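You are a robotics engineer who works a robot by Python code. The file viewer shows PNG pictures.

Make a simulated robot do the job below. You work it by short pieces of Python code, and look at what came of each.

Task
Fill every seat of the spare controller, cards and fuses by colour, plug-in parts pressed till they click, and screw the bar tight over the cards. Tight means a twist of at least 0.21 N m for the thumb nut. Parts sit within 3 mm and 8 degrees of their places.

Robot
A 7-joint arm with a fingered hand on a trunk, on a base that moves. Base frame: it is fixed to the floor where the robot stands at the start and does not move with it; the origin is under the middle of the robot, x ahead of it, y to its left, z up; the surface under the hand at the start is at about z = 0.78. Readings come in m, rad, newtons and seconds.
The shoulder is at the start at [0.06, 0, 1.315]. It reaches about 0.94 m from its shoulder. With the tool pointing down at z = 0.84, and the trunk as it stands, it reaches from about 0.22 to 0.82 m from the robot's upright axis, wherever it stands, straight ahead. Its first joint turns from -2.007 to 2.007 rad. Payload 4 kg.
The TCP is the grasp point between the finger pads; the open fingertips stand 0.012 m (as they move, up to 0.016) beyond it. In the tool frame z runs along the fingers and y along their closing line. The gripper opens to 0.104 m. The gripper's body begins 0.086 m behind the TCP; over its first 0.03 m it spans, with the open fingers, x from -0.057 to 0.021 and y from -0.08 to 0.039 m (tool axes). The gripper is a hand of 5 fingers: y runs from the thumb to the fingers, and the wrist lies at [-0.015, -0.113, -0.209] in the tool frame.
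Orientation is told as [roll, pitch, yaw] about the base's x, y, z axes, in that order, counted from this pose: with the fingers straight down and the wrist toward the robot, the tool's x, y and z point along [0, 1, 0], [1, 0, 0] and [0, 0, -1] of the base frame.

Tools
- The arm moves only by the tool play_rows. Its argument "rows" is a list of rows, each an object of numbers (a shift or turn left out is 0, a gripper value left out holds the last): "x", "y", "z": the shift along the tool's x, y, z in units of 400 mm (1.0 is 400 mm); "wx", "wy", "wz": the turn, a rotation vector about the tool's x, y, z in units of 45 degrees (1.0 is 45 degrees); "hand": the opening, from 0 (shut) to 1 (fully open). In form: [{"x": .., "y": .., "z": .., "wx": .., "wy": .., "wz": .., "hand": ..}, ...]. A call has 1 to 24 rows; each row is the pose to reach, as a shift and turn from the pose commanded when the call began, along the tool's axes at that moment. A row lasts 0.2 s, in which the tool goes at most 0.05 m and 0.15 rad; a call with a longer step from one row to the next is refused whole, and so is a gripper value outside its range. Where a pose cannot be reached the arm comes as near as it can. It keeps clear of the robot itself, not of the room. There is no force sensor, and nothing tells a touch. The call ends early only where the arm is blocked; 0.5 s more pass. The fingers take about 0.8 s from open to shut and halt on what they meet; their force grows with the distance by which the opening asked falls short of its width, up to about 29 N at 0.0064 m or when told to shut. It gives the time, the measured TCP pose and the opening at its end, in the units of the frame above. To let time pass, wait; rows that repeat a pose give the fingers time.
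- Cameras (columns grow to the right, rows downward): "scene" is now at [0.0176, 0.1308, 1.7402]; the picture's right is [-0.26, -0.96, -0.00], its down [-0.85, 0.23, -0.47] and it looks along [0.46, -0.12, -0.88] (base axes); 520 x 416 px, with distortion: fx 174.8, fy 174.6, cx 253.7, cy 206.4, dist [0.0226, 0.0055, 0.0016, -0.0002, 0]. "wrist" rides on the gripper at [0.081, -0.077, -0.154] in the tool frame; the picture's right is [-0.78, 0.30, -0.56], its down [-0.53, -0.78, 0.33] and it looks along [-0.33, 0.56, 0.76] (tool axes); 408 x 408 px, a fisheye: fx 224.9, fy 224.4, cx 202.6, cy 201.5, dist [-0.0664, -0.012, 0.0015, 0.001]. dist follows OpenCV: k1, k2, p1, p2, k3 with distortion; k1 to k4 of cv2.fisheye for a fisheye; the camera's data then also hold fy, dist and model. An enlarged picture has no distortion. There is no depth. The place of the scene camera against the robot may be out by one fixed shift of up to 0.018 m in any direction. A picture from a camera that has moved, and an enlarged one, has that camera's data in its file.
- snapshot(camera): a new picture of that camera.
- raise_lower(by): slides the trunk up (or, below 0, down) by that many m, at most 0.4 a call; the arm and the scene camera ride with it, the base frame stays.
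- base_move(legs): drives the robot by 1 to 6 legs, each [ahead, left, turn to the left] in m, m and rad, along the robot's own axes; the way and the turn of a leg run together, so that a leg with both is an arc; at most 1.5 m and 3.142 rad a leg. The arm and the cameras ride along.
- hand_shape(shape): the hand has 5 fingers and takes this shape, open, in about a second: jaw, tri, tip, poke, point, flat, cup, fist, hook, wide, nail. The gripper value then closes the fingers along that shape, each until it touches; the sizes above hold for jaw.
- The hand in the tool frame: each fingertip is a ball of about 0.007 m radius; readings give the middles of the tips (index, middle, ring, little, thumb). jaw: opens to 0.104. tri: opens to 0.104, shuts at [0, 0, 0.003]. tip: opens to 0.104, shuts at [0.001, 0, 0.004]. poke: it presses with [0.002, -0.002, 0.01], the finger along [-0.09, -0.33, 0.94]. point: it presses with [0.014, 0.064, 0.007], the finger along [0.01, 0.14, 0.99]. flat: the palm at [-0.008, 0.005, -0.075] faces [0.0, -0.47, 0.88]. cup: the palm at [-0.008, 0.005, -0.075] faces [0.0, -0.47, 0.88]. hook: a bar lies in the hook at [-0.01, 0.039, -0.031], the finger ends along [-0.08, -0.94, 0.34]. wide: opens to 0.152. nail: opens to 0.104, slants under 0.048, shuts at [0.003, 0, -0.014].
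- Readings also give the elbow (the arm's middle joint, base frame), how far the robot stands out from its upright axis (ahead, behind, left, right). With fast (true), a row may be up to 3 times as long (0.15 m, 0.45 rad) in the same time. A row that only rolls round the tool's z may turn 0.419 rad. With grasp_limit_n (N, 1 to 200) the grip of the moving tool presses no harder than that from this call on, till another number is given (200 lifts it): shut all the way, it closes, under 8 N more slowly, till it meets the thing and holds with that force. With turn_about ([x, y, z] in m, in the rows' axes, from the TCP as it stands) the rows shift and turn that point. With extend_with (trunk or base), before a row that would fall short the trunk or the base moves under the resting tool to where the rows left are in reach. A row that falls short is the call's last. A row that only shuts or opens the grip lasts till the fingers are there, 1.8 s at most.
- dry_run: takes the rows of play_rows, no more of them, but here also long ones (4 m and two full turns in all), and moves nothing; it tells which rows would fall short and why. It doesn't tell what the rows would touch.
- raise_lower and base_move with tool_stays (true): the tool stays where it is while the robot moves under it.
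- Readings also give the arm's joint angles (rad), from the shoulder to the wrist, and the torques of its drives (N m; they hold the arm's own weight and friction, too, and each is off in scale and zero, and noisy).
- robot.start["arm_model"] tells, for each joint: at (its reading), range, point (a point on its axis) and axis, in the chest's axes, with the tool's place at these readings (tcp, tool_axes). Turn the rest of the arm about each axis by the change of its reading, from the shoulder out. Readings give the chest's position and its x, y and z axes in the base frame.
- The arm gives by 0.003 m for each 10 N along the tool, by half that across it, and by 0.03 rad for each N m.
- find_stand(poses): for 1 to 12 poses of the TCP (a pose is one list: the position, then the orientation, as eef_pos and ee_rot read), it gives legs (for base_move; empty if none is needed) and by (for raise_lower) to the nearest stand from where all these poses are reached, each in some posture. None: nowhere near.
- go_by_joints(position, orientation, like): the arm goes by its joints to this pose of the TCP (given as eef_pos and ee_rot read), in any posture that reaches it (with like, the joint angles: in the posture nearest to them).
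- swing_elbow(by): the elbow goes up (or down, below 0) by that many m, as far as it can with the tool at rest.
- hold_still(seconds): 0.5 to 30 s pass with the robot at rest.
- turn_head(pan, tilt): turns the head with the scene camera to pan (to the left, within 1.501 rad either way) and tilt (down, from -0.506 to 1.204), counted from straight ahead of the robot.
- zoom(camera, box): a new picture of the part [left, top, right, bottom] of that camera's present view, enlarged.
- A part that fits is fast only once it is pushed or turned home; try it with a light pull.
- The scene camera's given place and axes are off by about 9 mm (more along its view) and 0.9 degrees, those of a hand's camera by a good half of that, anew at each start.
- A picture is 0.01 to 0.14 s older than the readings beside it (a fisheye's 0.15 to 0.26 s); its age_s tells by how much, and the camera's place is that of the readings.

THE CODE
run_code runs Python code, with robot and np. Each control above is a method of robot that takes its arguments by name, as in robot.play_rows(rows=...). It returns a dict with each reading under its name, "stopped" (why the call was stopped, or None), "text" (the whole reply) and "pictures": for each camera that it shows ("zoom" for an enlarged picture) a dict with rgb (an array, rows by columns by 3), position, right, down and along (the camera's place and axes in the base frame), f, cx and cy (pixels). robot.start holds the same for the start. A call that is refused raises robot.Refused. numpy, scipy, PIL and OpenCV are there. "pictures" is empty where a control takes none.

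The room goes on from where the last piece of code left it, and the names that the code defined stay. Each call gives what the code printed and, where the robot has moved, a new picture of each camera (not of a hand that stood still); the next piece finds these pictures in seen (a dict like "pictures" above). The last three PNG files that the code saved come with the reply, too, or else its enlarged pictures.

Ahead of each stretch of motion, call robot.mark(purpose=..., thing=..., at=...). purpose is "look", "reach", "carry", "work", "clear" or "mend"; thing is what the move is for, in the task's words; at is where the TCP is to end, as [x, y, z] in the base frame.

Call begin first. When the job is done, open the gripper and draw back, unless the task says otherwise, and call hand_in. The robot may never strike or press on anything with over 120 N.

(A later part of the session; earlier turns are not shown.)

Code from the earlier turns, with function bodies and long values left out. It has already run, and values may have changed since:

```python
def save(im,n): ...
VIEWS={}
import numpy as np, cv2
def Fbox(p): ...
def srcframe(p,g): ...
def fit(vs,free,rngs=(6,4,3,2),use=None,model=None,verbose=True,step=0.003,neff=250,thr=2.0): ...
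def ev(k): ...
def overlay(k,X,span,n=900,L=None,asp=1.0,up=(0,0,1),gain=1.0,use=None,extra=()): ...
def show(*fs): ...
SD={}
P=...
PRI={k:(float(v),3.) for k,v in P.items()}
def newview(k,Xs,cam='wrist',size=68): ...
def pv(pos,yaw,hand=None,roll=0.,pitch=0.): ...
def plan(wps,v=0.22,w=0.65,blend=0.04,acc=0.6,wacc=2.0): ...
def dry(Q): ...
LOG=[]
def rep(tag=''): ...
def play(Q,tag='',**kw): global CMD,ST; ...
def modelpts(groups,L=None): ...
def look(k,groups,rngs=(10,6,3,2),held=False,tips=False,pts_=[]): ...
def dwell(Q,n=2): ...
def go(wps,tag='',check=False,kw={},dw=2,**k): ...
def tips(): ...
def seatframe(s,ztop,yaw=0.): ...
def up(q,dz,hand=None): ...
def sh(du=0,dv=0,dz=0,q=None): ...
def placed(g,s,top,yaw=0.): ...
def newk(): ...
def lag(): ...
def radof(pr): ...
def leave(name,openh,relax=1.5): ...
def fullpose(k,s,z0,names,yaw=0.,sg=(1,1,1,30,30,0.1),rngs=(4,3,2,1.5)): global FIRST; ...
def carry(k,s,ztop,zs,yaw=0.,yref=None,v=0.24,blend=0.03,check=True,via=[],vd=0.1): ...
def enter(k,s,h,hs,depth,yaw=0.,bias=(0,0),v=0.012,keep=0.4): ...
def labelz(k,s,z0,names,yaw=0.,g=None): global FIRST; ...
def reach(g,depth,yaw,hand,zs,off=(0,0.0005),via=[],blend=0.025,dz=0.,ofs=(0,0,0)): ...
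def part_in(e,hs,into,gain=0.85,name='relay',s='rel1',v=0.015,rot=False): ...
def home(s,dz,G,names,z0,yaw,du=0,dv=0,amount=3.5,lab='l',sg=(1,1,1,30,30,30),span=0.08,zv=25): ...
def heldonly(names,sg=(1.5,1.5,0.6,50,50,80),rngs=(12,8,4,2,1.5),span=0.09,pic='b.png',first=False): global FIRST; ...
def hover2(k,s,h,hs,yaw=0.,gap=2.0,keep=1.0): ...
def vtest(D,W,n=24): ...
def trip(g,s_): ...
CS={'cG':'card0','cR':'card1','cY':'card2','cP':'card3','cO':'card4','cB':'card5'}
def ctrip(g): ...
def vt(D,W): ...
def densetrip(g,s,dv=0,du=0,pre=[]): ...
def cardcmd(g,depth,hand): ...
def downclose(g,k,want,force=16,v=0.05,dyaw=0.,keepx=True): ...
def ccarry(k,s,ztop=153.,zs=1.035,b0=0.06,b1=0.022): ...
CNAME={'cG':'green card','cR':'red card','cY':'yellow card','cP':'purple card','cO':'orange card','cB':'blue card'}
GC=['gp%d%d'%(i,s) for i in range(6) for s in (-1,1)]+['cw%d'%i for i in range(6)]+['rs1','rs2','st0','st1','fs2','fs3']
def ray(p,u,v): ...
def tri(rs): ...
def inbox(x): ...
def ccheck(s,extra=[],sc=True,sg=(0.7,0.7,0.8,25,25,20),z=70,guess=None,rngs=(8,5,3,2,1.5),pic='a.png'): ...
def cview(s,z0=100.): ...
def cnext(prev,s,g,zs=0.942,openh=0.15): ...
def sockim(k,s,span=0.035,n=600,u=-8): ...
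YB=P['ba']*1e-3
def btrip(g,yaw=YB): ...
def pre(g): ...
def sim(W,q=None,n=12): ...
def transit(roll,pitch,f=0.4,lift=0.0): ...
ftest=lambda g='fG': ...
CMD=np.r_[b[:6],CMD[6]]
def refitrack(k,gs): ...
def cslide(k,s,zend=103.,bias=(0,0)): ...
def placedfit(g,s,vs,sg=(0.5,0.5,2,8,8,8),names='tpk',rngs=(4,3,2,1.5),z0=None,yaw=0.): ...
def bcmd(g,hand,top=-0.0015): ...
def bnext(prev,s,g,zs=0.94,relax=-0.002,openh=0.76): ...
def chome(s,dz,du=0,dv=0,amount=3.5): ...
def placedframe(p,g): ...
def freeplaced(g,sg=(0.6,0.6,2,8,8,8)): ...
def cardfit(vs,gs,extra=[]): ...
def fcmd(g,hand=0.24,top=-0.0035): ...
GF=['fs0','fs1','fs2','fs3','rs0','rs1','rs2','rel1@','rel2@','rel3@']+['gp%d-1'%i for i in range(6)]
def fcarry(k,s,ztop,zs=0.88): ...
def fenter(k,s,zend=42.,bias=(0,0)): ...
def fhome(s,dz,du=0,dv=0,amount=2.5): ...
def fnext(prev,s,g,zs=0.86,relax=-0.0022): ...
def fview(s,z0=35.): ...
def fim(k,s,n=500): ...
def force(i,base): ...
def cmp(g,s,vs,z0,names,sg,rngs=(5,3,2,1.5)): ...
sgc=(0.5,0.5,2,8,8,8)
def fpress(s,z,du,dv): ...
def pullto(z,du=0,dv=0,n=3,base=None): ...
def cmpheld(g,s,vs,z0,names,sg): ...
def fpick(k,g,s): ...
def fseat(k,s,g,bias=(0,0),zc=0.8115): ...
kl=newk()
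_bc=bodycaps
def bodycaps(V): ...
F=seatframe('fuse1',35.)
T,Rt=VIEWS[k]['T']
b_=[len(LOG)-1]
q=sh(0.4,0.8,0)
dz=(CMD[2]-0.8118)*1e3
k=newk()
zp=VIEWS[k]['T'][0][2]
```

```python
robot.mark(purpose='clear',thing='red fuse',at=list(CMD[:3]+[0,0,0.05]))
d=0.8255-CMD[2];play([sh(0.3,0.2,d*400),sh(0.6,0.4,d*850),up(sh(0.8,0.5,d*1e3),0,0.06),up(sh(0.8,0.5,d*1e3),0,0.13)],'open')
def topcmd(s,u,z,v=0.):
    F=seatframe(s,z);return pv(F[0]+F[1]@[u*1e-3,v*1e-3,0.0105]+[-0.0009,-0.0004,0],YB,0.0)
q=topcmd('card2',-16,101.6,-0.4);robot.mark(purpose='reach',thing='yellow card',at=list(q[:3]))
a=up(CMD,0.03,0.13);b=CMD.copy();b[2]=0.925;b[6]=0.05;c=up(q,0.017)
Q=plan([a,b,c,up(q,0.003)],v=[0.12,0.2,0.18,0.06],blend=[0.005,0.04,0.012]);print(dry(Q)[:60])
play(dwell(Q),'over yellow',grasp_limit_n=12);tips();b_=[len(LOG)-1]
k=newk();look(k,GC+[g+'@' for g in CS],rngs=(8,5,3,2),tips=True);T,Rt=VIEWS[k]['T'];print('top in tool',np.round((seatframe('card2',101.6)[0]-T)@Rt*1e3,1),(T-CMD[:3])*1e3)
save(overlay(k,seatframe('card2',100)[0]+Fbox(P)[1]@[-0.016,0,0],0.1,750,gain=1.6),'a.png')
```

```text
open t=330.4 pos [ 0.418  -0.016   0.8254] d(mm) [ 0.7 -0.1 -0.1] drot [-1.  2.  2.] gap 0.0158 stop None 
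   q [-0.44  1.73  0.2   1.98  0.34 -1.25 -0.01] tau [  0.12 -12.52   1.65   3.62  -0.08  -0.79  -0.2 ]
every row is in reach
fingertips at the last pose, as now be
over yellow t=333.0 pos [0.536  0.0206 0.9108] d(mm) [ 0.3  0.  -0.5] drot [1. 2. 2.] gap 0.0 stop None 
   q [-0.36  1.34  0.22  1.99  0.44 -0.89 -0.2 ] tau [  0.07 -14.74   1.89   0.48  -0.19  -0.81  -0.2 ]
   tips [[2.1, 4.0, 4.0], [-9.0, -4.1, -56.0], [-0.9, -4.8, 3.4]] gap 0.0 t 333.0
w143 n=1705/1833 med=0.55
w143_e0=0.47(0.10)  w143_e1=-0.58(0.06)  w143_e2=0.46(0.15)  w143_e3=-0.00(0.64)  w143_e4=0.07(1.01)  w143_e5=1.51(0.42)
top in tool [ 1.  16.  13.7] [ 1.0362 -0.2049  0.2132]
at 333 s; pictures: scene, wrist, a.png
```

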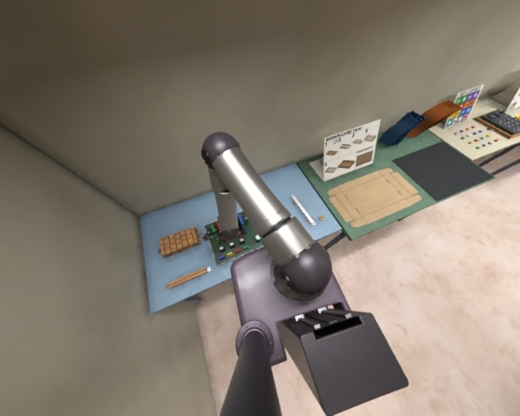

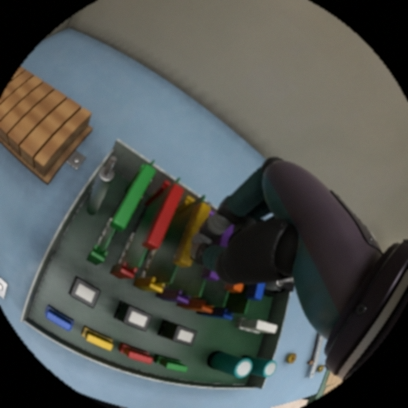

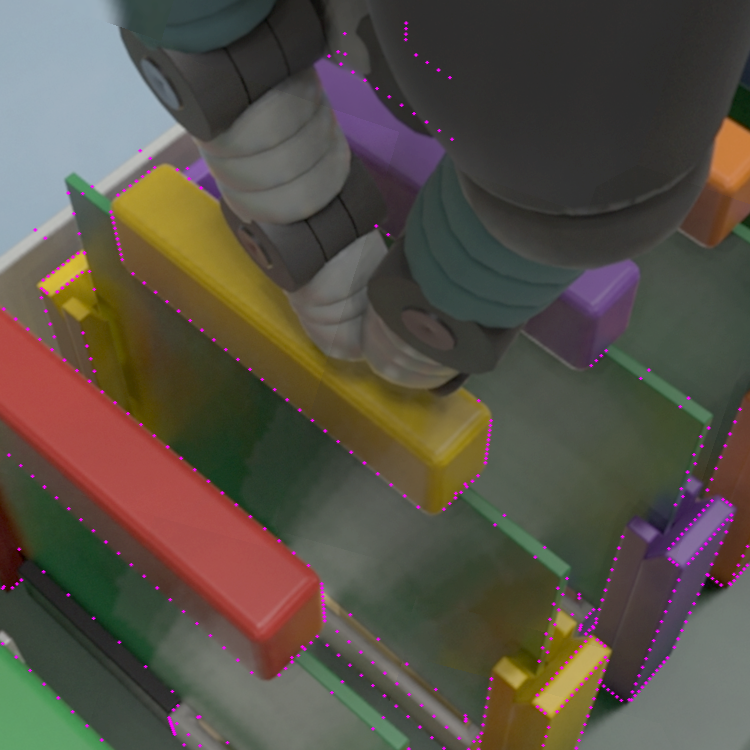

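```python
robot.mark(purpose='work',thing='yellow card',at=list(CMD[:3]-[0,0,0.006]))
go([sh(-0.6,-0.3,-21.5)],'press',v=0.03,dw=2);print('lag',lag(),np.round(force(len(LOG)-1,b_),1));tips()
k2=newk();look(k2,GC+[g+'@' for g in CS],rngs=(8,5,3,2),tips=True)
cmp('cY','card2',[k,k2],101.,'tp',sgc)
X=seatframe('card2',75)[0]+Fbox(P)[1]@[-0.045,0,0]
save(np.hstack([overlay(j,X,0.06,700,gain=1.6) for j in (k,k2)]),'a.png')
```

```text
press t=334.3 pos [0.5365 0.0203 0.9078] d(mm) [ 1.4  0.1 18. ] drot [ 4. -3.  2.] gap 0.0 stop None 
   q [-0.36  1.36  0.22  1.96  0.43 -0.89 -0.19] tau [ 0.5  -1.54 -1.86  0.59  0.39  2.94 -0.53]
lag 17.97099333680874 [  3.8   0.8 -40.3]
   tips [[2.1, 4.0, 4.0], [-8.7, -1.6, -59.0], [-0.9, -4.8, 3.4]] gap 0.0 t 334.3
w144 n=1497/1636 med=0.55
w144_e0=0.30(0.10)  w144_e1=0.92(0.06)  w144_e2=-1.62(0.16)  w144_e3=-0.52(0.76)  w144_e4=-0.15(1.04)  w144_e5=0.80(0.45)
cY ['w143'] u -0.11 v -0.22 z 101.68(0.33) rot 3 2 -4  z at tab 101.72
cY ['w144'] u -0.01 v 0.75 z 100.86(0.32) rot 7 8 -5  z at tab 101.03
    hand moved [[0.0, 1.0, -5.2]]
at 334 s; pictures: scene, wrist, a.png
```

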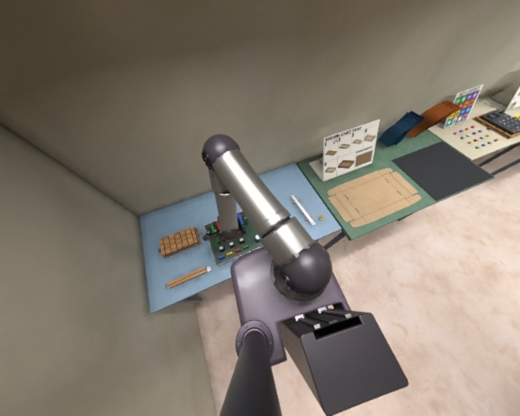

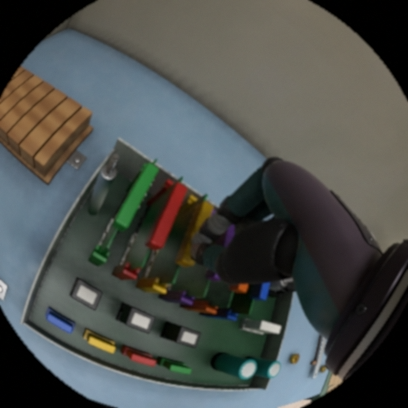

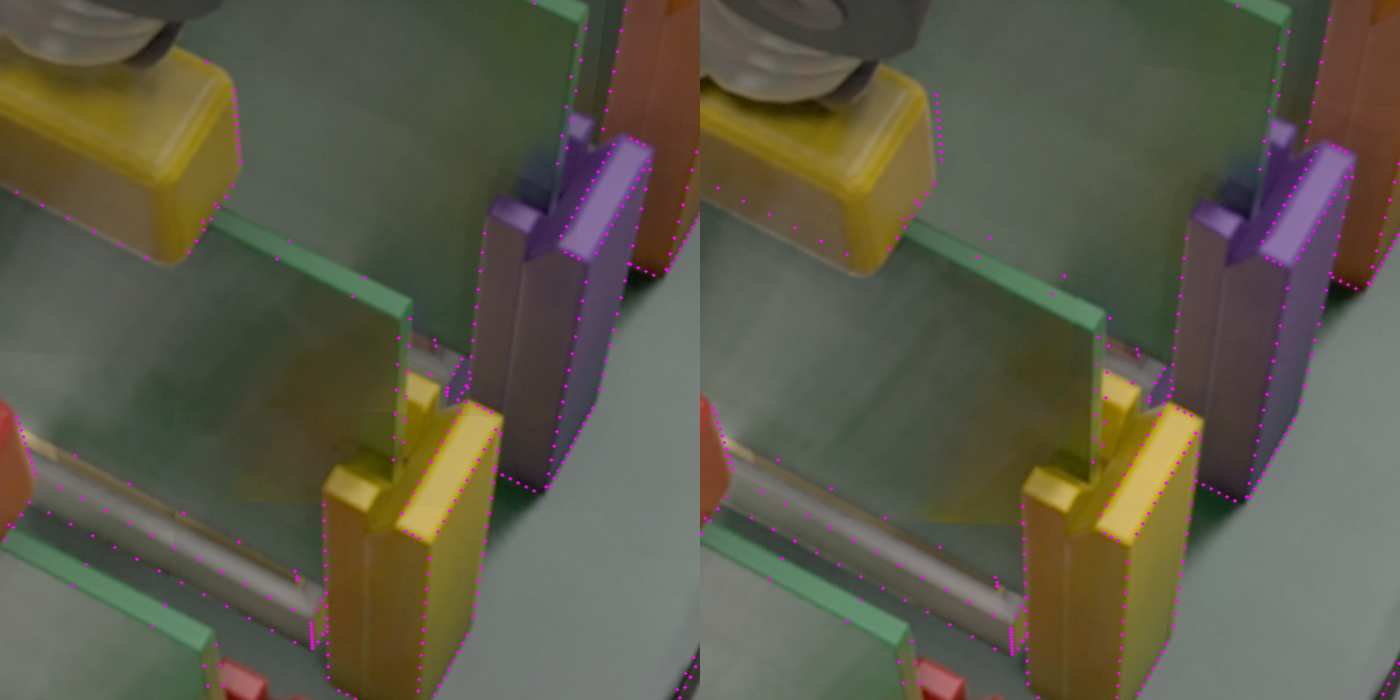

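```python
KP={}
def toppress(s,g,u,ztop,over=18.5,v=0.,lift=0.005,name=None,groups=None,zs=None,via=[]):
    q=topcmd(s,u,ztop,v);robot.mark(purpose='work',thing=name or CNAME[g],at=list(q[:3]))
    a=CMD.copy();a[2]=zs or (CMD[2]+lag()*1e-3+0.002+lift);b=q.copy();b[2]=zs or (q[2]+lift)
    W=[a]+via+[b,up(q,0.001),sh(-0.7,-0.9,-over,q=q)]
    Q=plan(W,v=[0.08]+[0.16]*(1+len(via))+[0.06,0.035],blend=[0.003 if not zs else 0.012]+[0.03]*len(via)+[0.003 if not zs else 0.012,0.001]);t=dry(Q)
    if not t.startswith('every'): print(t);raise RuntimeError
    play(dwell(Q),'press');print('lag',round(lag(),1),np.round(force(len(LOG)-1,b_),1));tips()
    k=newk();look(k,groups or GC+[g+'@' for g in CS],rngs=(8,5,3,2),tips=True);KP[g]=k
    print('top in tool',np.round((seatframe(s,ztop)[0]-VIEWS[k]['T'][0])@VIEWS[k]['T'][1]*1e3,1));return k
for g in ('cR','cO','cB'):
    k=toppress(CS[g],g,-16,100.7,over=16.5);cmp(g,CS[g],['w143',k],101.,'tp',sgc)
save(np.hstack([overlay(KP[g],seatframe(CS[g],80)[0]+Fbox(P)[1]@[-0.035,0,0],0.08,520,gain=1.6) for g in ('cR','cO','cB')]),'a.png')
```

```text
press t=336.2 pos [0.5324 0.0543 0.9069] d(mm) [ 1.3  2.5 16. ] drot [ 2. -2.  2.] gap 0.0 stop None 
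   q [-0.44  1.36  0.25  1.92  0.54 -0.87 -0.23] tau [ 0.54 -3.59 -0.79  0.06  0.17  2.32 -0.47]
lag 16.0 [  4.3   2.2 -35.8]
   tips [[2.1, 4.0, 4.0], [-8.7, -1.6, -59.0], [-2.5, -4.4, 3.3]] gap 0.0 t 336.2
w145 n=1312/1401 med=0.50
w145_e0=-0.13(0.10)  w145_e1=-0.27(0.07)  w145_e2=-0.28(0.17)  w145_e3=-0.06(0.84)  w145_e4=-0.01(1.04)  w145_e5=-0.10(0.47)
top in tool [-0.4 15.9  9.5]
cR ['w143'] u 0.34 v -0.11 z 100.48(0.39) rot 0 8 8  z at tab 100.65
cR ['w145'] u 0.22 v 0.49 z 100.29(0.34) rot 10 12 3  z at tab 100.55
    hand moved [[0.0, 33.3, -5.2]]
press t=338.3 pos [ 0.544  -0.0411  0.907 ] d(mm) [ 1.   2.4 16.1] drot [ 6. -6.  3.] gap 0.0 stop None 
   q [-0.21  1.37  0.15  2.02  0.22 -0.91 -0.14] tau [ 1.24 -1.87 -4.01  0.44  0.71  2.92 -0.62]
lag 16.1 [  3.3  -2.8 -39.3]
   tips [[2.1, 4.0, 4.0], [-8.7, -1.6, -59.0], [-1.1, -5.7, 3.0]] gap 0.0 t 338.3
w146 n=1655/1827 med=0.70
w146_e0=0.12(0.09)  w146_e1=0.09(0.07)  w146_e2=-0.35(0.14)  w146_e3=-0.44(0.78)  w146_e4=0.01(0.98)  w146_e5=0.85(0.44)
top in tool [-1.1 15.7  9.4]
cO ['w143'] u -0.36 v -0.03 z 100.23(0.79) rot -0 1 0  z at tab 100.25
cO ['w146'] u -0.00 v 0.43 z 100.38(0.34) rot -3 1 2  z at tab 100.40
    hand moved [[0.1, -62.1, -5.3]]
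press t=340.0 pos [ 0.547  -0.0739  0.906 ] d(mm) [ 0.   1.4 15.1] drot [ 4. -7.  3.] gap 0.0 stop None 
   q [-0.13  1.36  0.11  2.04  0.12 -0.92 -0.11] tau [ 0.6  -2.48 -3.16  0.28  0.75  2.82 -0.67]
lag 15.1 [  2.6  -3.  -37. ]
   tips [[2.1, 4.0, 4.0], [-8.7, -1.6, -59.0], [-2.2, -4.8, 2.6]] gap 0.0 t 340.0
w147 n=1592/1777 med=0.72
w147_e0=1.31(0.10)  w147_e1=-0.35(0.07)  w147_e2=-0.23(0.15)  w147_e3=-0.59(0.78)  w147_e4=-0.34(0.97)  w147_e5=0.41(0.46)
top in tool [ 0.1 15.8  9.3]
cB ['w143'] u 0.14 v 0.03 z 101.00(2.00) rot 0 -1 0  z at tab 100.98
cB ['w147'] u 0.15 v 0.20 z 100.36(0.34) rot 10 12 -9  z at tab 100.60
    hand moved [[0.1, -95.2, -5.5]]
at 340 s; pictures: scene, wrist, a.png
```

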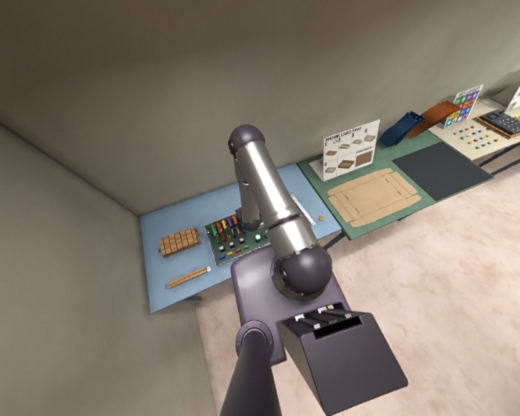

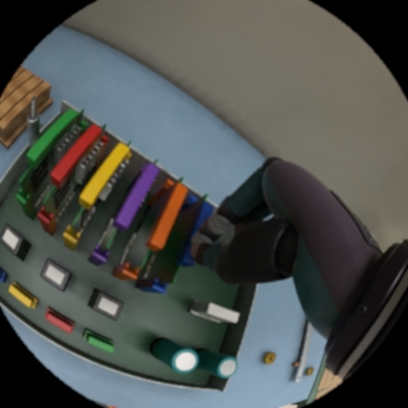

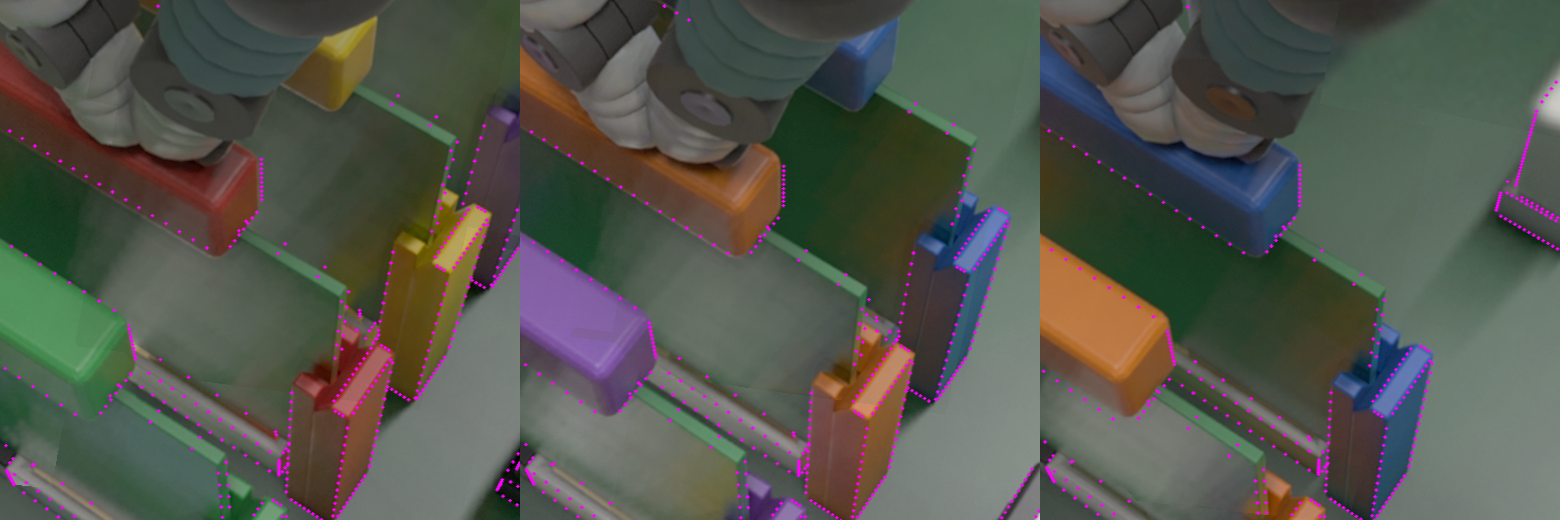

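```python
kw_=newk();look(kw_,GC+[g+'@' for g in CS]+['wh@','ws0','cs0','cs1','cap1@','cap2@','ns0','fan@'],rngs=(5,3,2))
for g in ('cY','cO','cR','cB'):
    for i in range(6): P[g+'@%d'%i]=0.
    P[g+'@2']=-0.5
for j in ('w146','w147',kw_): fit([j],ev(j),rngs=(4,2,1.5),verbose=False)
_V={j:set(VIEWS[j]['placed']) for j in ('w145','w146')}
VIEWS['w145']['placed']-={'cO','cB'};VIEWS['w146']['placed']-={'cB'}
cardfit(['w145','w146','w147',kw_],list(CS))
for j in _V: VIEWS[j]['placed']=_V[j]
placedfit('wh','wh',[kw_],sg=(0.5,0.5,3,15,15,15),names='b',z0=44.,rngs=(8,4,2,1.5))
wv=[j for j in ['w16','w19','w20','w22','w24','w27','w31','w34','w44','w62','w65','w77','w80','w90','w92',kw_]]
placedfit('wh','wh',wv,sg=(0.5,0.5,3,15,15,15),names='b',z0=44.,rngs=(8,4,2,1.5))
for g,s in (('cap1','cap0'),('cap2','cap1')): placedfit(g,s,['w44','w62','w65','w77','w80',kw_],sg=(0.5,0.5,3,15,15,0.1),names='bl',z0=61.,rngs=(6,4,2,1.5))
save(np.hstack([overlay(kw_,seatframe('wh',20)[0],0.075,750,gain=1.6),overlay(kw_,seatframe('cap1',25)[0]+Fbox(P)[1]@[0,-0.025,0],0.12,750,gain=1.8)]),'a.png')
```

```text
w148 n=1978/2174 med=0.73
w148_e0=1.33(0.09)  w148_e1=-0.30(0.06)  w148_e2=-0.13(0.12)  w148_e3=-1.13(0.56)  w148_e4=-0.21(0.97)  w148_e5=0.37(0.36)
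cG [-0.06 -0.17 -0.47  1.05  0.94  9.35] sd z 0.11 z at tab 100.55
cR [ 0.25  0.52 -0.77 -5.6   6.34  5.02] sd z 0.12 z at tab 100.36
cY [-0.05  0.51 -0.39 -2.73  1.68 -2.69] sd z 0.16 z at tab 100.65
cP [-0.13 -0.78 -0.08 18.06  5.6   2.66] sd z 0.22 z at tab 101.03
cO [ 0.12 -0.71 -0.78  5.21 -0.62  5.02] sd z 0.30 z at tab 100.21
cB [ 0.08  0.22 -0.54 10.48 12.1  -9.57] sd z 0.34 z at tab 100.71
wh ['w148'] u -0.26 v 0.03 z 44.82(0.59) rot -1 2 -1  z at tab 44.86
wh ['w16', 'w19', 'w20', 'w22', 'w24', 'w27', 'w31', 'w34', 'w44', 'w62', 'w65', 'w77', 'w80', 'w90', 'w92', 'w148'] u -0.13 v -0.41 z 44.54(0.07) rot -1 -3 -5  z at tab 44.47
cap1 ['w44', 'w62', 'w65', 'w77', 'w80', 'w148'] u 0.26 v -0.01 z 60.65(0.26) rot 9 10 0  z at tab 60.87
cap2 ['w44', 'w62', 'w65', 'w77', 'w80', 'w148'] u -0.50 v 0.18 z 60.98(0.08) rot -4 5 0  z at tab 61.09
at 340 s; pictures: a.png
```

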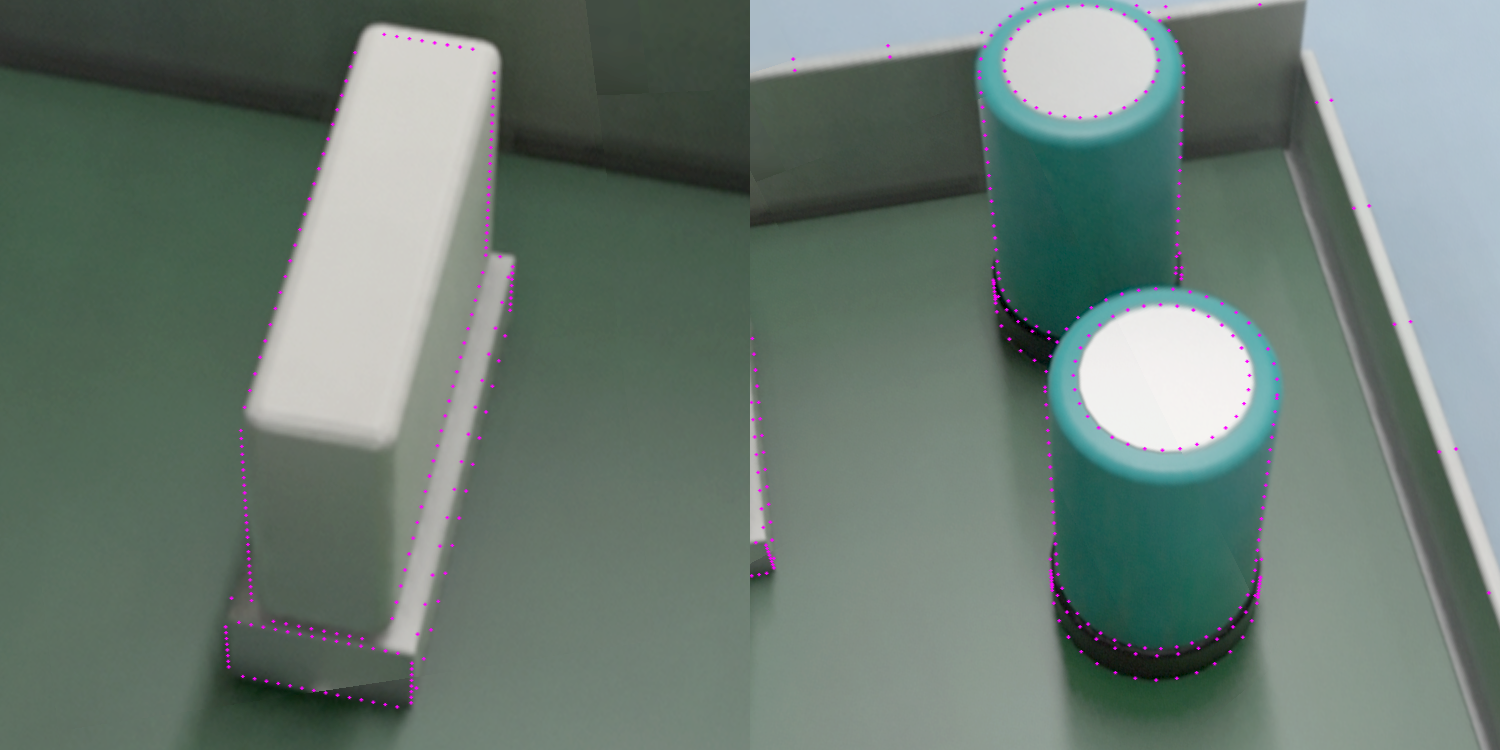

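```python
k=toppress('card3','cP',-16,100.9,over=17.,v=-0.6);cmp('cP','card3',[kw_,k],101.,'tp',sgc)
GW=['wh@','ws0','cs0','cs1','cap1@','cap2@','ns0','fan@','st0','gp5-1','gp4-1','rs0','rel3@','fs0','fG@','cB@','cO@']
k=toppress('wh','wh',0.6,44.3,over=15.,name='white plug',groups=GW,zs=0.935)
placedfit('wh','wh',[k],sg=(0.5,0.5,3,15,15,15),names='b',z0=44.,rngs=(8,4,2,1.5))
save(overlay(k,seatframe('wh',30)[0],0.09,750,gain=1.6),'a.png')
```

```text
press t=341.9 pos [ 0.5373 -0.0098  0.9075] d(mm) [-1.8  2.6 16.9] drot [ 5. -5. -0.] gap 0.0 stop None 
   q [-0.29  1.36  0.18  2.    0.34 -0.91 -0.16] tau [ 0.4  -2.57 -1.36  0.27  0.29  2.72 -0.53]
lag 16.9 [  3.2   0.4 -37.4]
   tips [[2.1, 4.0, 4.0], [-8.7, -1.6, -59.0], [-2.2, -4.8, 2.6]] gap 0.0 t 341.9
w149 n=1439/1592 med=0.67
w149_e0=1.74(0.09)  w149_e1=0.30(0.06)  w149_e2=-0.77(0.15)  w149_e3=-0.00(0.79)  w149_e4=-0.31(0.99)  w149_e5=0.54(0.46)
top in tool [-0.9 16.6  9.2]
cP ['w148'] u -0.24 v -0.74 z 101.04(0.45) rot 17 6 4  z at tab 101.17
cP ['w149'] u 0.15 v 0.20 z 100.37(0.35) rot -1 3 2  z at tab 100.43
    hand moved [[-0.8, 65.0, 0.1]]
press t=346.3 pos [ 0.5285 -0.1708  0.8481] d(mm) [ 2.7  2.8 12.1] drot [-1. -5. -0.] gap 0.0 stop None 
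   q [ 0.09  1.56 -0.02  1.94 -0.18 -1.   -0.06] tau [ 0.75 -5.54 -3.42 -0.91  0.74  2.1  -0.57]
lag 12.1 [  1.   -4.4 -27.7]
   tips [[1.6, 2.5, 3.5], [-9.2, -3.5, -55.9], [-2.8, -6.7, 3.7]] gap 0.0 t 346.3
w150 n=1093/1162 med=0.76
w150_e0=-0.35(0.05)  w150_e1=-0.21(0.04)  w150_e2=-0.63(0.08)  w150_e3=-0.80(0.63)  w150_e4=0.95(0.86)  w150_e5=1.04(0.40)
top in tool [-1.1 -1.5  7. ]
wh ['w150'] u -0.37 v -0.08 z 45.11(0.79) rot 2 21 -3  z at tab 45.54
at 346 s; pictures: scene, wrist, a.png
```

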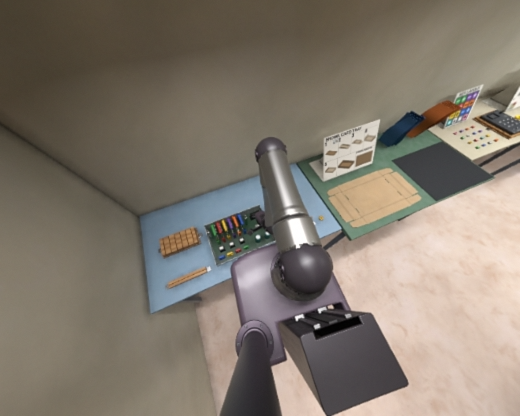

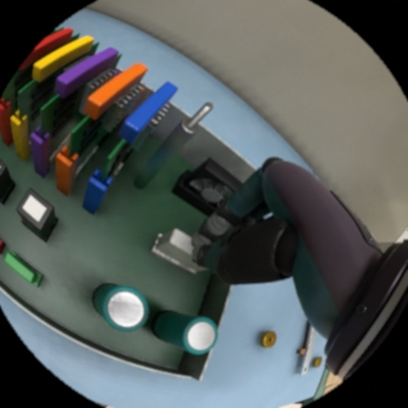

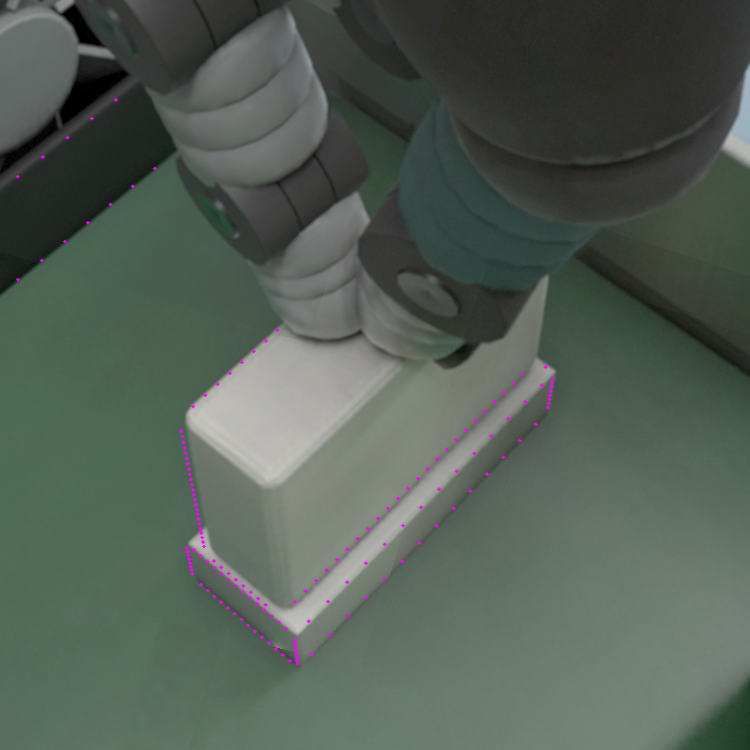

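```python
go([sh(-0.3,-0.3,-3.2)],'press',v=0.03,dw=2);print('lag',round(lag(),1),np.round(force(len(LOG)-1,b_),1));tips()
for i in range(6): P['cP@%d'%i]=0.
P['cP@2']=-0.6;P['cP@1']=0.2
k2=newk();look(k2,GW+GC+[g+'@' for g in CS],rngs=(8,5,3,2),tips=True)
cmp('wh','wh',['w16',k,k2],44.,'b',(0.5,0.5,3,15,15,15))
cardfit(['w149',k2],list(CS))
save(overlay(k2,seatframe('card3',85)[0],0.2,1400,asp=0.7,gain=1.4),'a.png')
```

```text
press t=347.0 pos [ 0.5283 -0.1706  0.8479] d(mm) [ 2.8  3.4 15.1] drot [ 2. -7.  3.] gap 0.0 stop None 
   q [ 0.09  1.56 -0.02  1.94 -0.18 -1.01 -0.06] tau [ 1.41 -4.13 -5.3  -0.94  1.07  2.98 -0.68]
lag 15.1 [  0.4  -6.4 -33.2]
   tips [[1.3, 3.9, 4.5], [-9.6, -2.1, -58.2], [-4.0, -5.5, 2.3]] gap 0.0 t 347.0
w151 n=1324/1391 med=0.68
w151_e0=-0.24(0.06)  w151_e1=-0.10(0.04)  w151_e2=-0.71(0.08)  w151_e3=-0.08(0.60)  w151_e4=-0.28(0.82)  w151_e5=-0.87(0.39)
wh ['w16'] u -0.58 v -0.75 z 45.94(0.63) rot -2 12 0  z at tab 46.19
wh ['w150'] u -0.37 v -0.08 z 45.11(0.79) rot 2 21 -3  z at tab 45.55
wh ['w151'] u -0.28 v -0.16 z 44.91(0.76) rot 5 19 -2  z at tab 45.32
    hand moved [[1.0, 2.6, 19.3], [0.3, 0.5, -0.2]]
cG [-0.15 -0.16 -0.13 -6.81  2.67  6.05] sd z 0.61 z at tab 100.93
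cR [-0.16  0.45  0.01  1.91  5.06  5.75] sd z 0.59 z at tab 101.12
cY [ 0.03  0.55 -0.43 -5.36  3.75 -2.55] sd z 0.10 z at tab 100.65
cP [ 0.12  0.16 -0.58 -1.38  4.26 -1.15] sd z 0.10 z at tab 100.51
cO [-0.02 -0.55 -0.38  3.19  3.59  3.96] sd z 0.13 z at tab 100.69
cB [ 0.02  0.24 -0.27  0.73  4.18 -7.34] sd z 0.21 z at tab 100.82
at 347 s; pictures: scene, wrist, a.png
```

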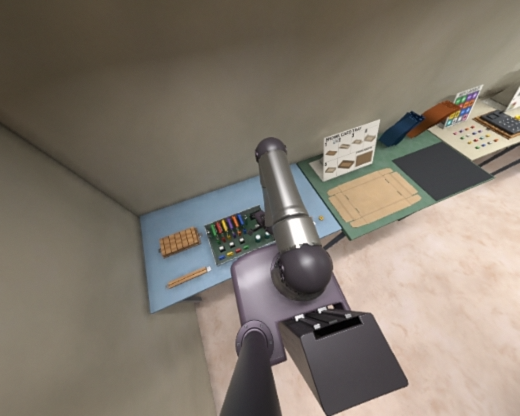

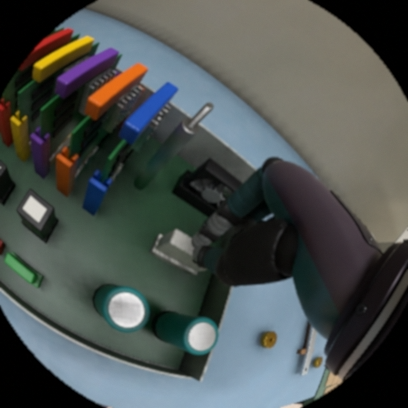

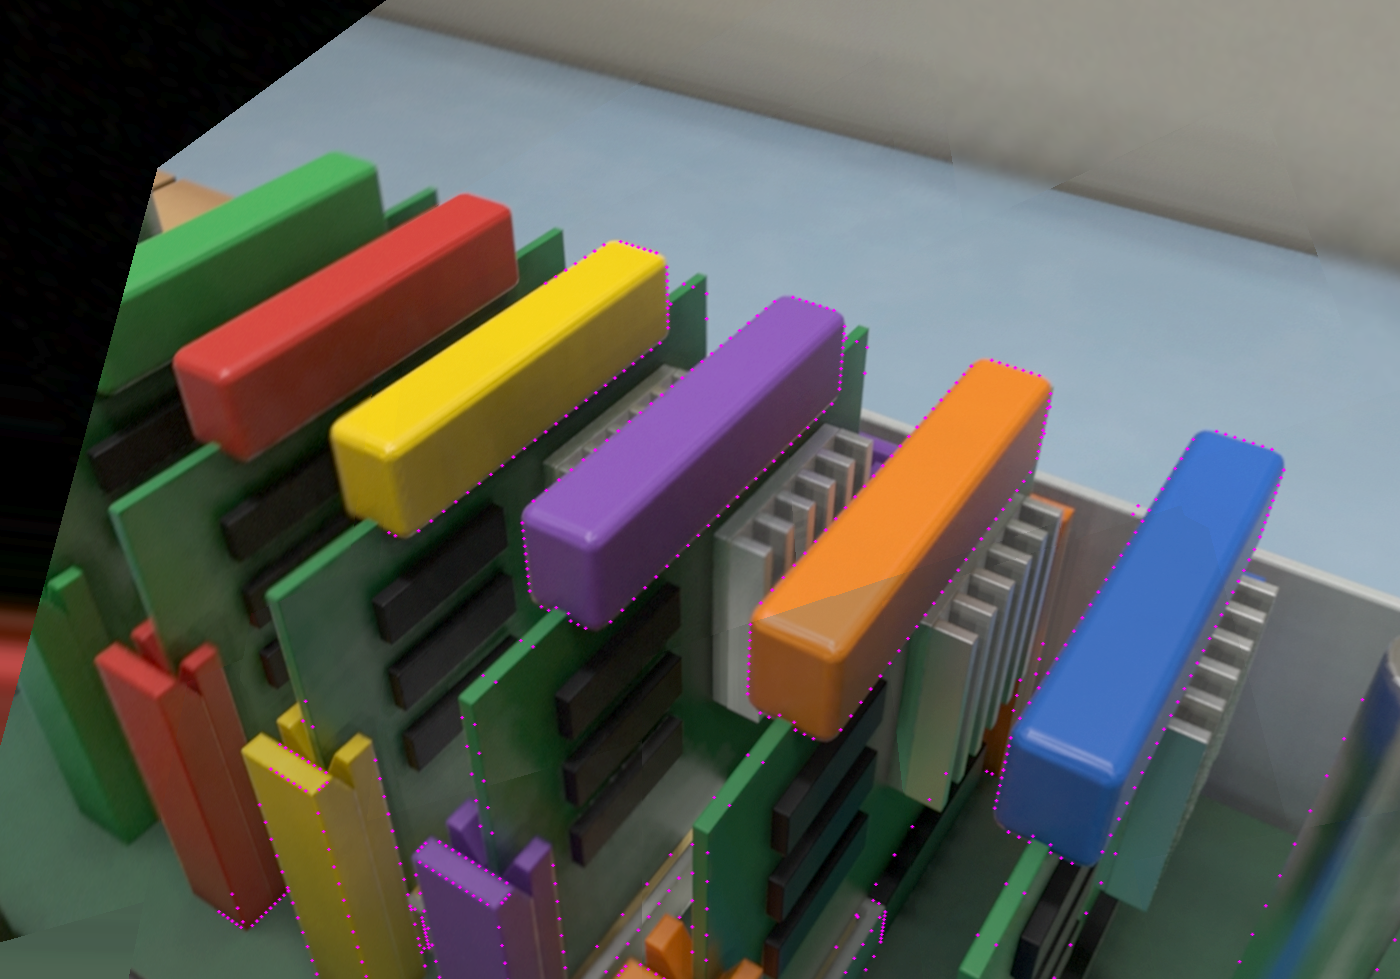

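```python
fv=[j for j in ['w24','w27','w31','w34','w38','w44','w77','w78','w80','w90','w92','w147','w148','w150','w151'] if 'fan' in VIEWS[j]['placed']]
placedfit('fan','fan',fv,sg=(1.5,1.5,3,30,30,30),names='b',z0=57.4,rngs=(8,4,2,1.5))
placedfit('fan','fan',['w148','w150','w151'],sg=(1.5,1.5,3,30,30,30),names='b',z0=57.4,rngs=(8,4,2,1.5))
print(P['fan_h'],SD.get('fan_h'),P['fan_u'],P['fan_v'])
save(np.hstack([overlay('w151',seatframe('fan',30)[0],0.1,750,gain=2.2),overlay('w80',seatframe('fan',30)[0],0.1,750,gain=2.2)]),'a.png')
save(np.hstack([overlay('w19',seatframe('fan',25)[0],0.1,750,gain=2.2,L=[]),overlay('w16',seatframe('fan',10)[0],0.1,750,gain=2.2,L=[])]),'b.png')
```

```text
fan ['w27', 'w31', 'w34', 'w38', 'w44', 'w77', 'w78', 'w80', 'w90', 'w92', 'w147', 'w148', 'w150', 'w151'] u 0.30 v 0.40 z 57.70(0.21) rot 5 22 7  z at tab 58.16
fan ['w148', 'w150', 'w151'] u 0.17 v 0.40 z 57.64(1.22) rot 0 -2 2  z at tab 57.60
57.408179950823104 0.2669820919091277 15.901785490209358 57.48161007381303
at 347 s; pictures: a.png, b.png
```

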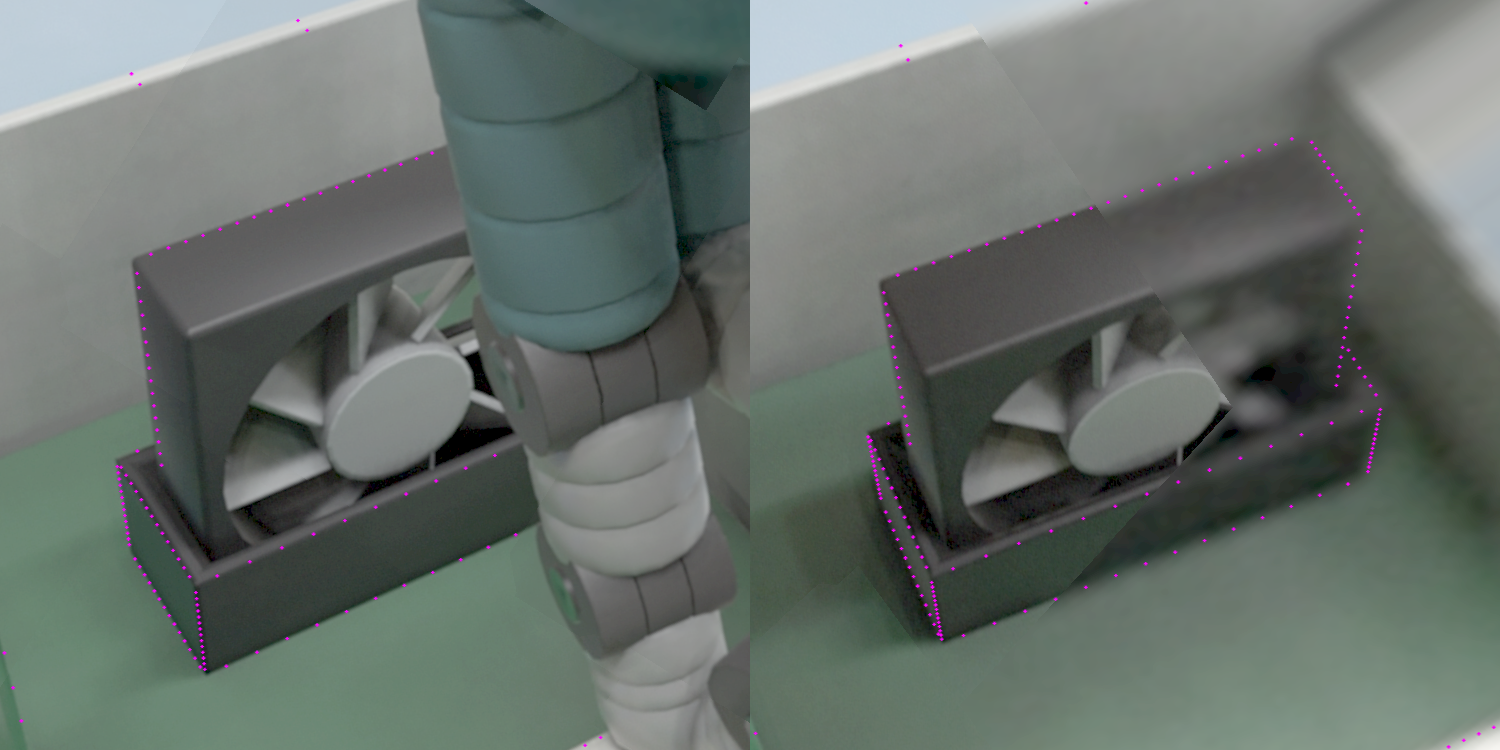

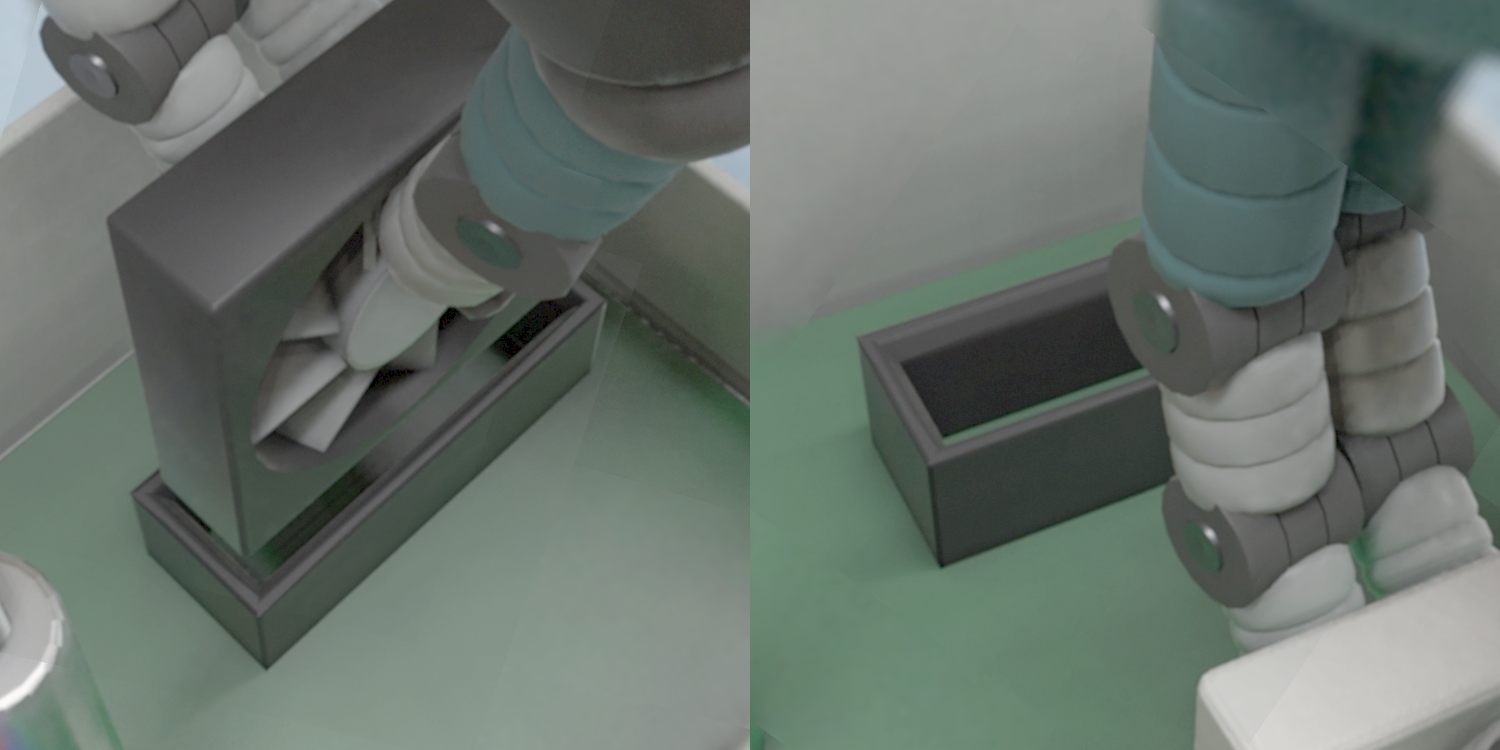

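```python
k=toppress('cap0','cap1',0.3,60.8,over=17.,name='capacitor',groups=GW,zs=0.882)
cmp('cap1','cap0',['w31',k],61.5,'bl',(0.6,0.6,3,20,20,0.1))
kb=newk();look(kb,['bar','nut1','nut2','wr','wf','cs0','ws0'],rngs=(6,3,2))
save(np.hstack([overlay(k,seatframe('cap0',35)[0],0.1,600,gain=1.6),overlay(kb,srcframe(P,'bar')[0],0.3,900,asp=2/3,gain=1.2)]),'a.png')
for i,(tag,c,s) in enumerate(LOG[:56]):
    if tag.startswith('grip'): print(i,s['shape'],s['finger_gap'],np.round(np.array(s['fingertips'])[[0,1,4]]*1e3,1).tolist())
```

```text
press t=350.0 pos [ 0.4588 -0.2009  0.8659] d(mm) [ 0.5  1.5 15.4] drot [ 4. -3. -0.] gap 0.0 stop None 
   q [ 0.18  1.6  -0.1   2.1  -0.28 -1.21 -0.08] tau [-0.02 -3.69 -2.07 -2.61  0.78  3.36 -0.66]
lag 15.4 [ -0.8  -2.7 -36. ]
   tips [[1.3, 3.9, 4.5], [-8.5, -4.2, -55.8], [-3.6, -2.9, 1.7]] gap 0.0 t 350.0
w152 n=1255/1272 med=0.47
w152_e0=-0.34(0.09)  w152_e1=-1.14(0.07)  w152_e2=-0.13(0.14)  w152_e3=0.06(0.78)  w152_e4=0.21(0.91)  w152_e5=-1.32(0.53)
top in tool [1.  1.  8.9]
cap1 ['w31'] u -0.27 v 0.08 z 61.77(0.30) rot 14 12 -0  z at tab 62.03
cap1 ['w152'] u -0.18 v 0.20 z 61.27(0.53) rot 15 14 0  z at tab 61.56
    hand moved [[-2.0, -2.3, 20.4]]
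w153 n=495/499 med=0.50
w153_e0=-0.30(0.07)  w153_e1=-1.11(0.07)  w153_e2=-0.34(0.11)  w153_e3=0.05(0.75)  w153_e4=0.39(0.93)  w153_e5=-1.19(0.34)
4 tri 0.0059 [[5.1, 10.1, 3.6], [-8.3, 11.3, 3.3], [-3.0, -11.8, 3.0]]
21 tri 0.0101 [[8.5, 11.5, 4.4], [-9.0, 10.9, 3.8], [0.2, -14.3, 3.0]]
32 tri 0.0248 [[9.2, 18.0, 2.6], [-7.9, 19.3, 3.3], [1.1, -20.7, 3.2]]
40 tri 0.0252 [[9.3, 20.0, 4.7], [-9.0, 19.8, 3.6], [-0.6, -19.1, 3.2]]
at 350 s; pictures: scene, wrist, a.png
```

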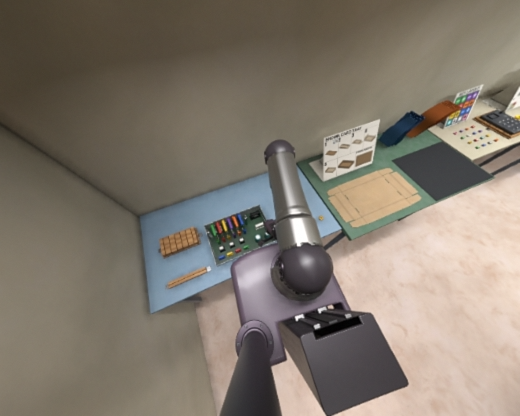

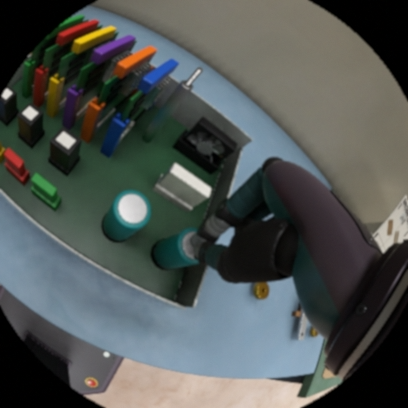

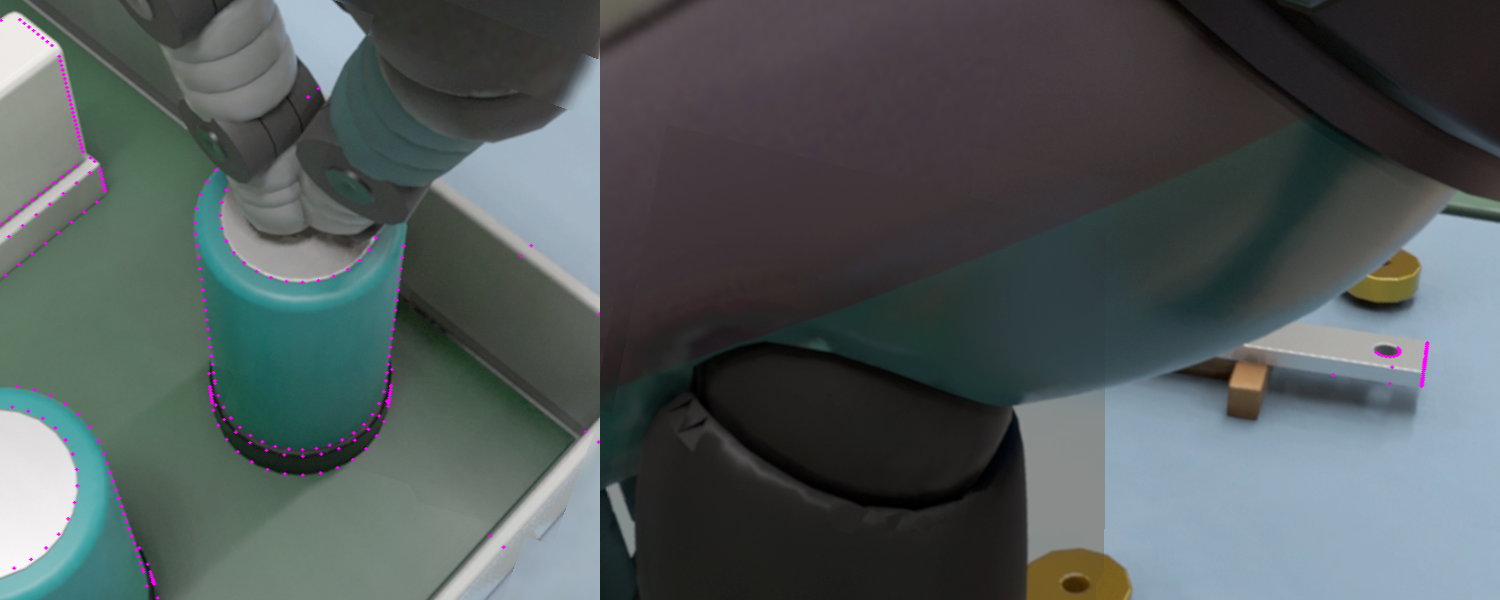

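```python
Fb=srcframe(P,'bar');YA=P['bara']*1e-3
q=pv(Fb[0]+[0,0,0.0],YA,0.4);robot.mark(purpose='reach',thing='bar',at=list(q[:3]))
a=CMD.copy();a[2]=0.892;b=up(q,0.062,0.9);m=a+(b-a)*0.35;m[2]=0.895
Q=plan([a,m,b],v=[0.1,0.22,0.22],w=0.72,blend=[0.012,0.06]);t=dry(Q);print(t[:60])
if t.startswith('every'):
    play(Q,'to bar')
    ST=robot.hand_shape(shape='tri');CMD[6]=1.0;rep('shape')
    k=newk();V=newview(k,modelpts(['bar','nut1','nut2','wr','wf','wb','cs0','ws0','ns0','st0']))
    for i in range(6): PRI[k+'_e%d'%i]=(0.,1.0 if i<3 else 1.5)
    fit([k],ev(k),rngs=(14,8,4,2,1.5),step=0.002);show(*ev(k));print((V['T'][0]-CMD[:3])*1e3)
    save(overlay(k,Fb[0],0.3,1200,gain=1.1),'a.png')
```

```text
every row is in reach
fingertips at the last pose, as now be
to bar t=353.4 pos [ 0.5699 -0.4757  0.8602] d(mm) [ 0.9 -1.4 -1.4] drot [-3.  2.  3.] gap 0.0936 stop None 
   q [ 0.34  1.48 -0.21  1.55  0.97 -0.42  0.05] tau [ -0.21 -16.52  -3.53  -2.6    0.01  -0.86  -0.24]
shape t=354.3 pos [ 0.5703 -0.4745  0.86  ] d(mm) [ 1.3 -0.2 -1.6] drot [-3.  4.  3.] gap 0.0996 stop None 
   q [ 0.33  1.49 -0.21  1.55  0.97 -0.42  0.04] tau [  0.14 -17.1   -3.15  -2.05  -0.07  -0.84  -0.2 ]
w154 n=136/157 med=0.50
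w154_e0=-0.20(0.14)  w154_e1=-1.32(0.11)  w154_e2=0.27(0.16)  w154_e3=-0.37(1.31)  w154_e4=-0.34(1.39)  w154_e5=-0.75(0.51)
[ 1.3474 -1.5658 -1.0392]
at 354 s; pictures: scene, wrist, a.png
```

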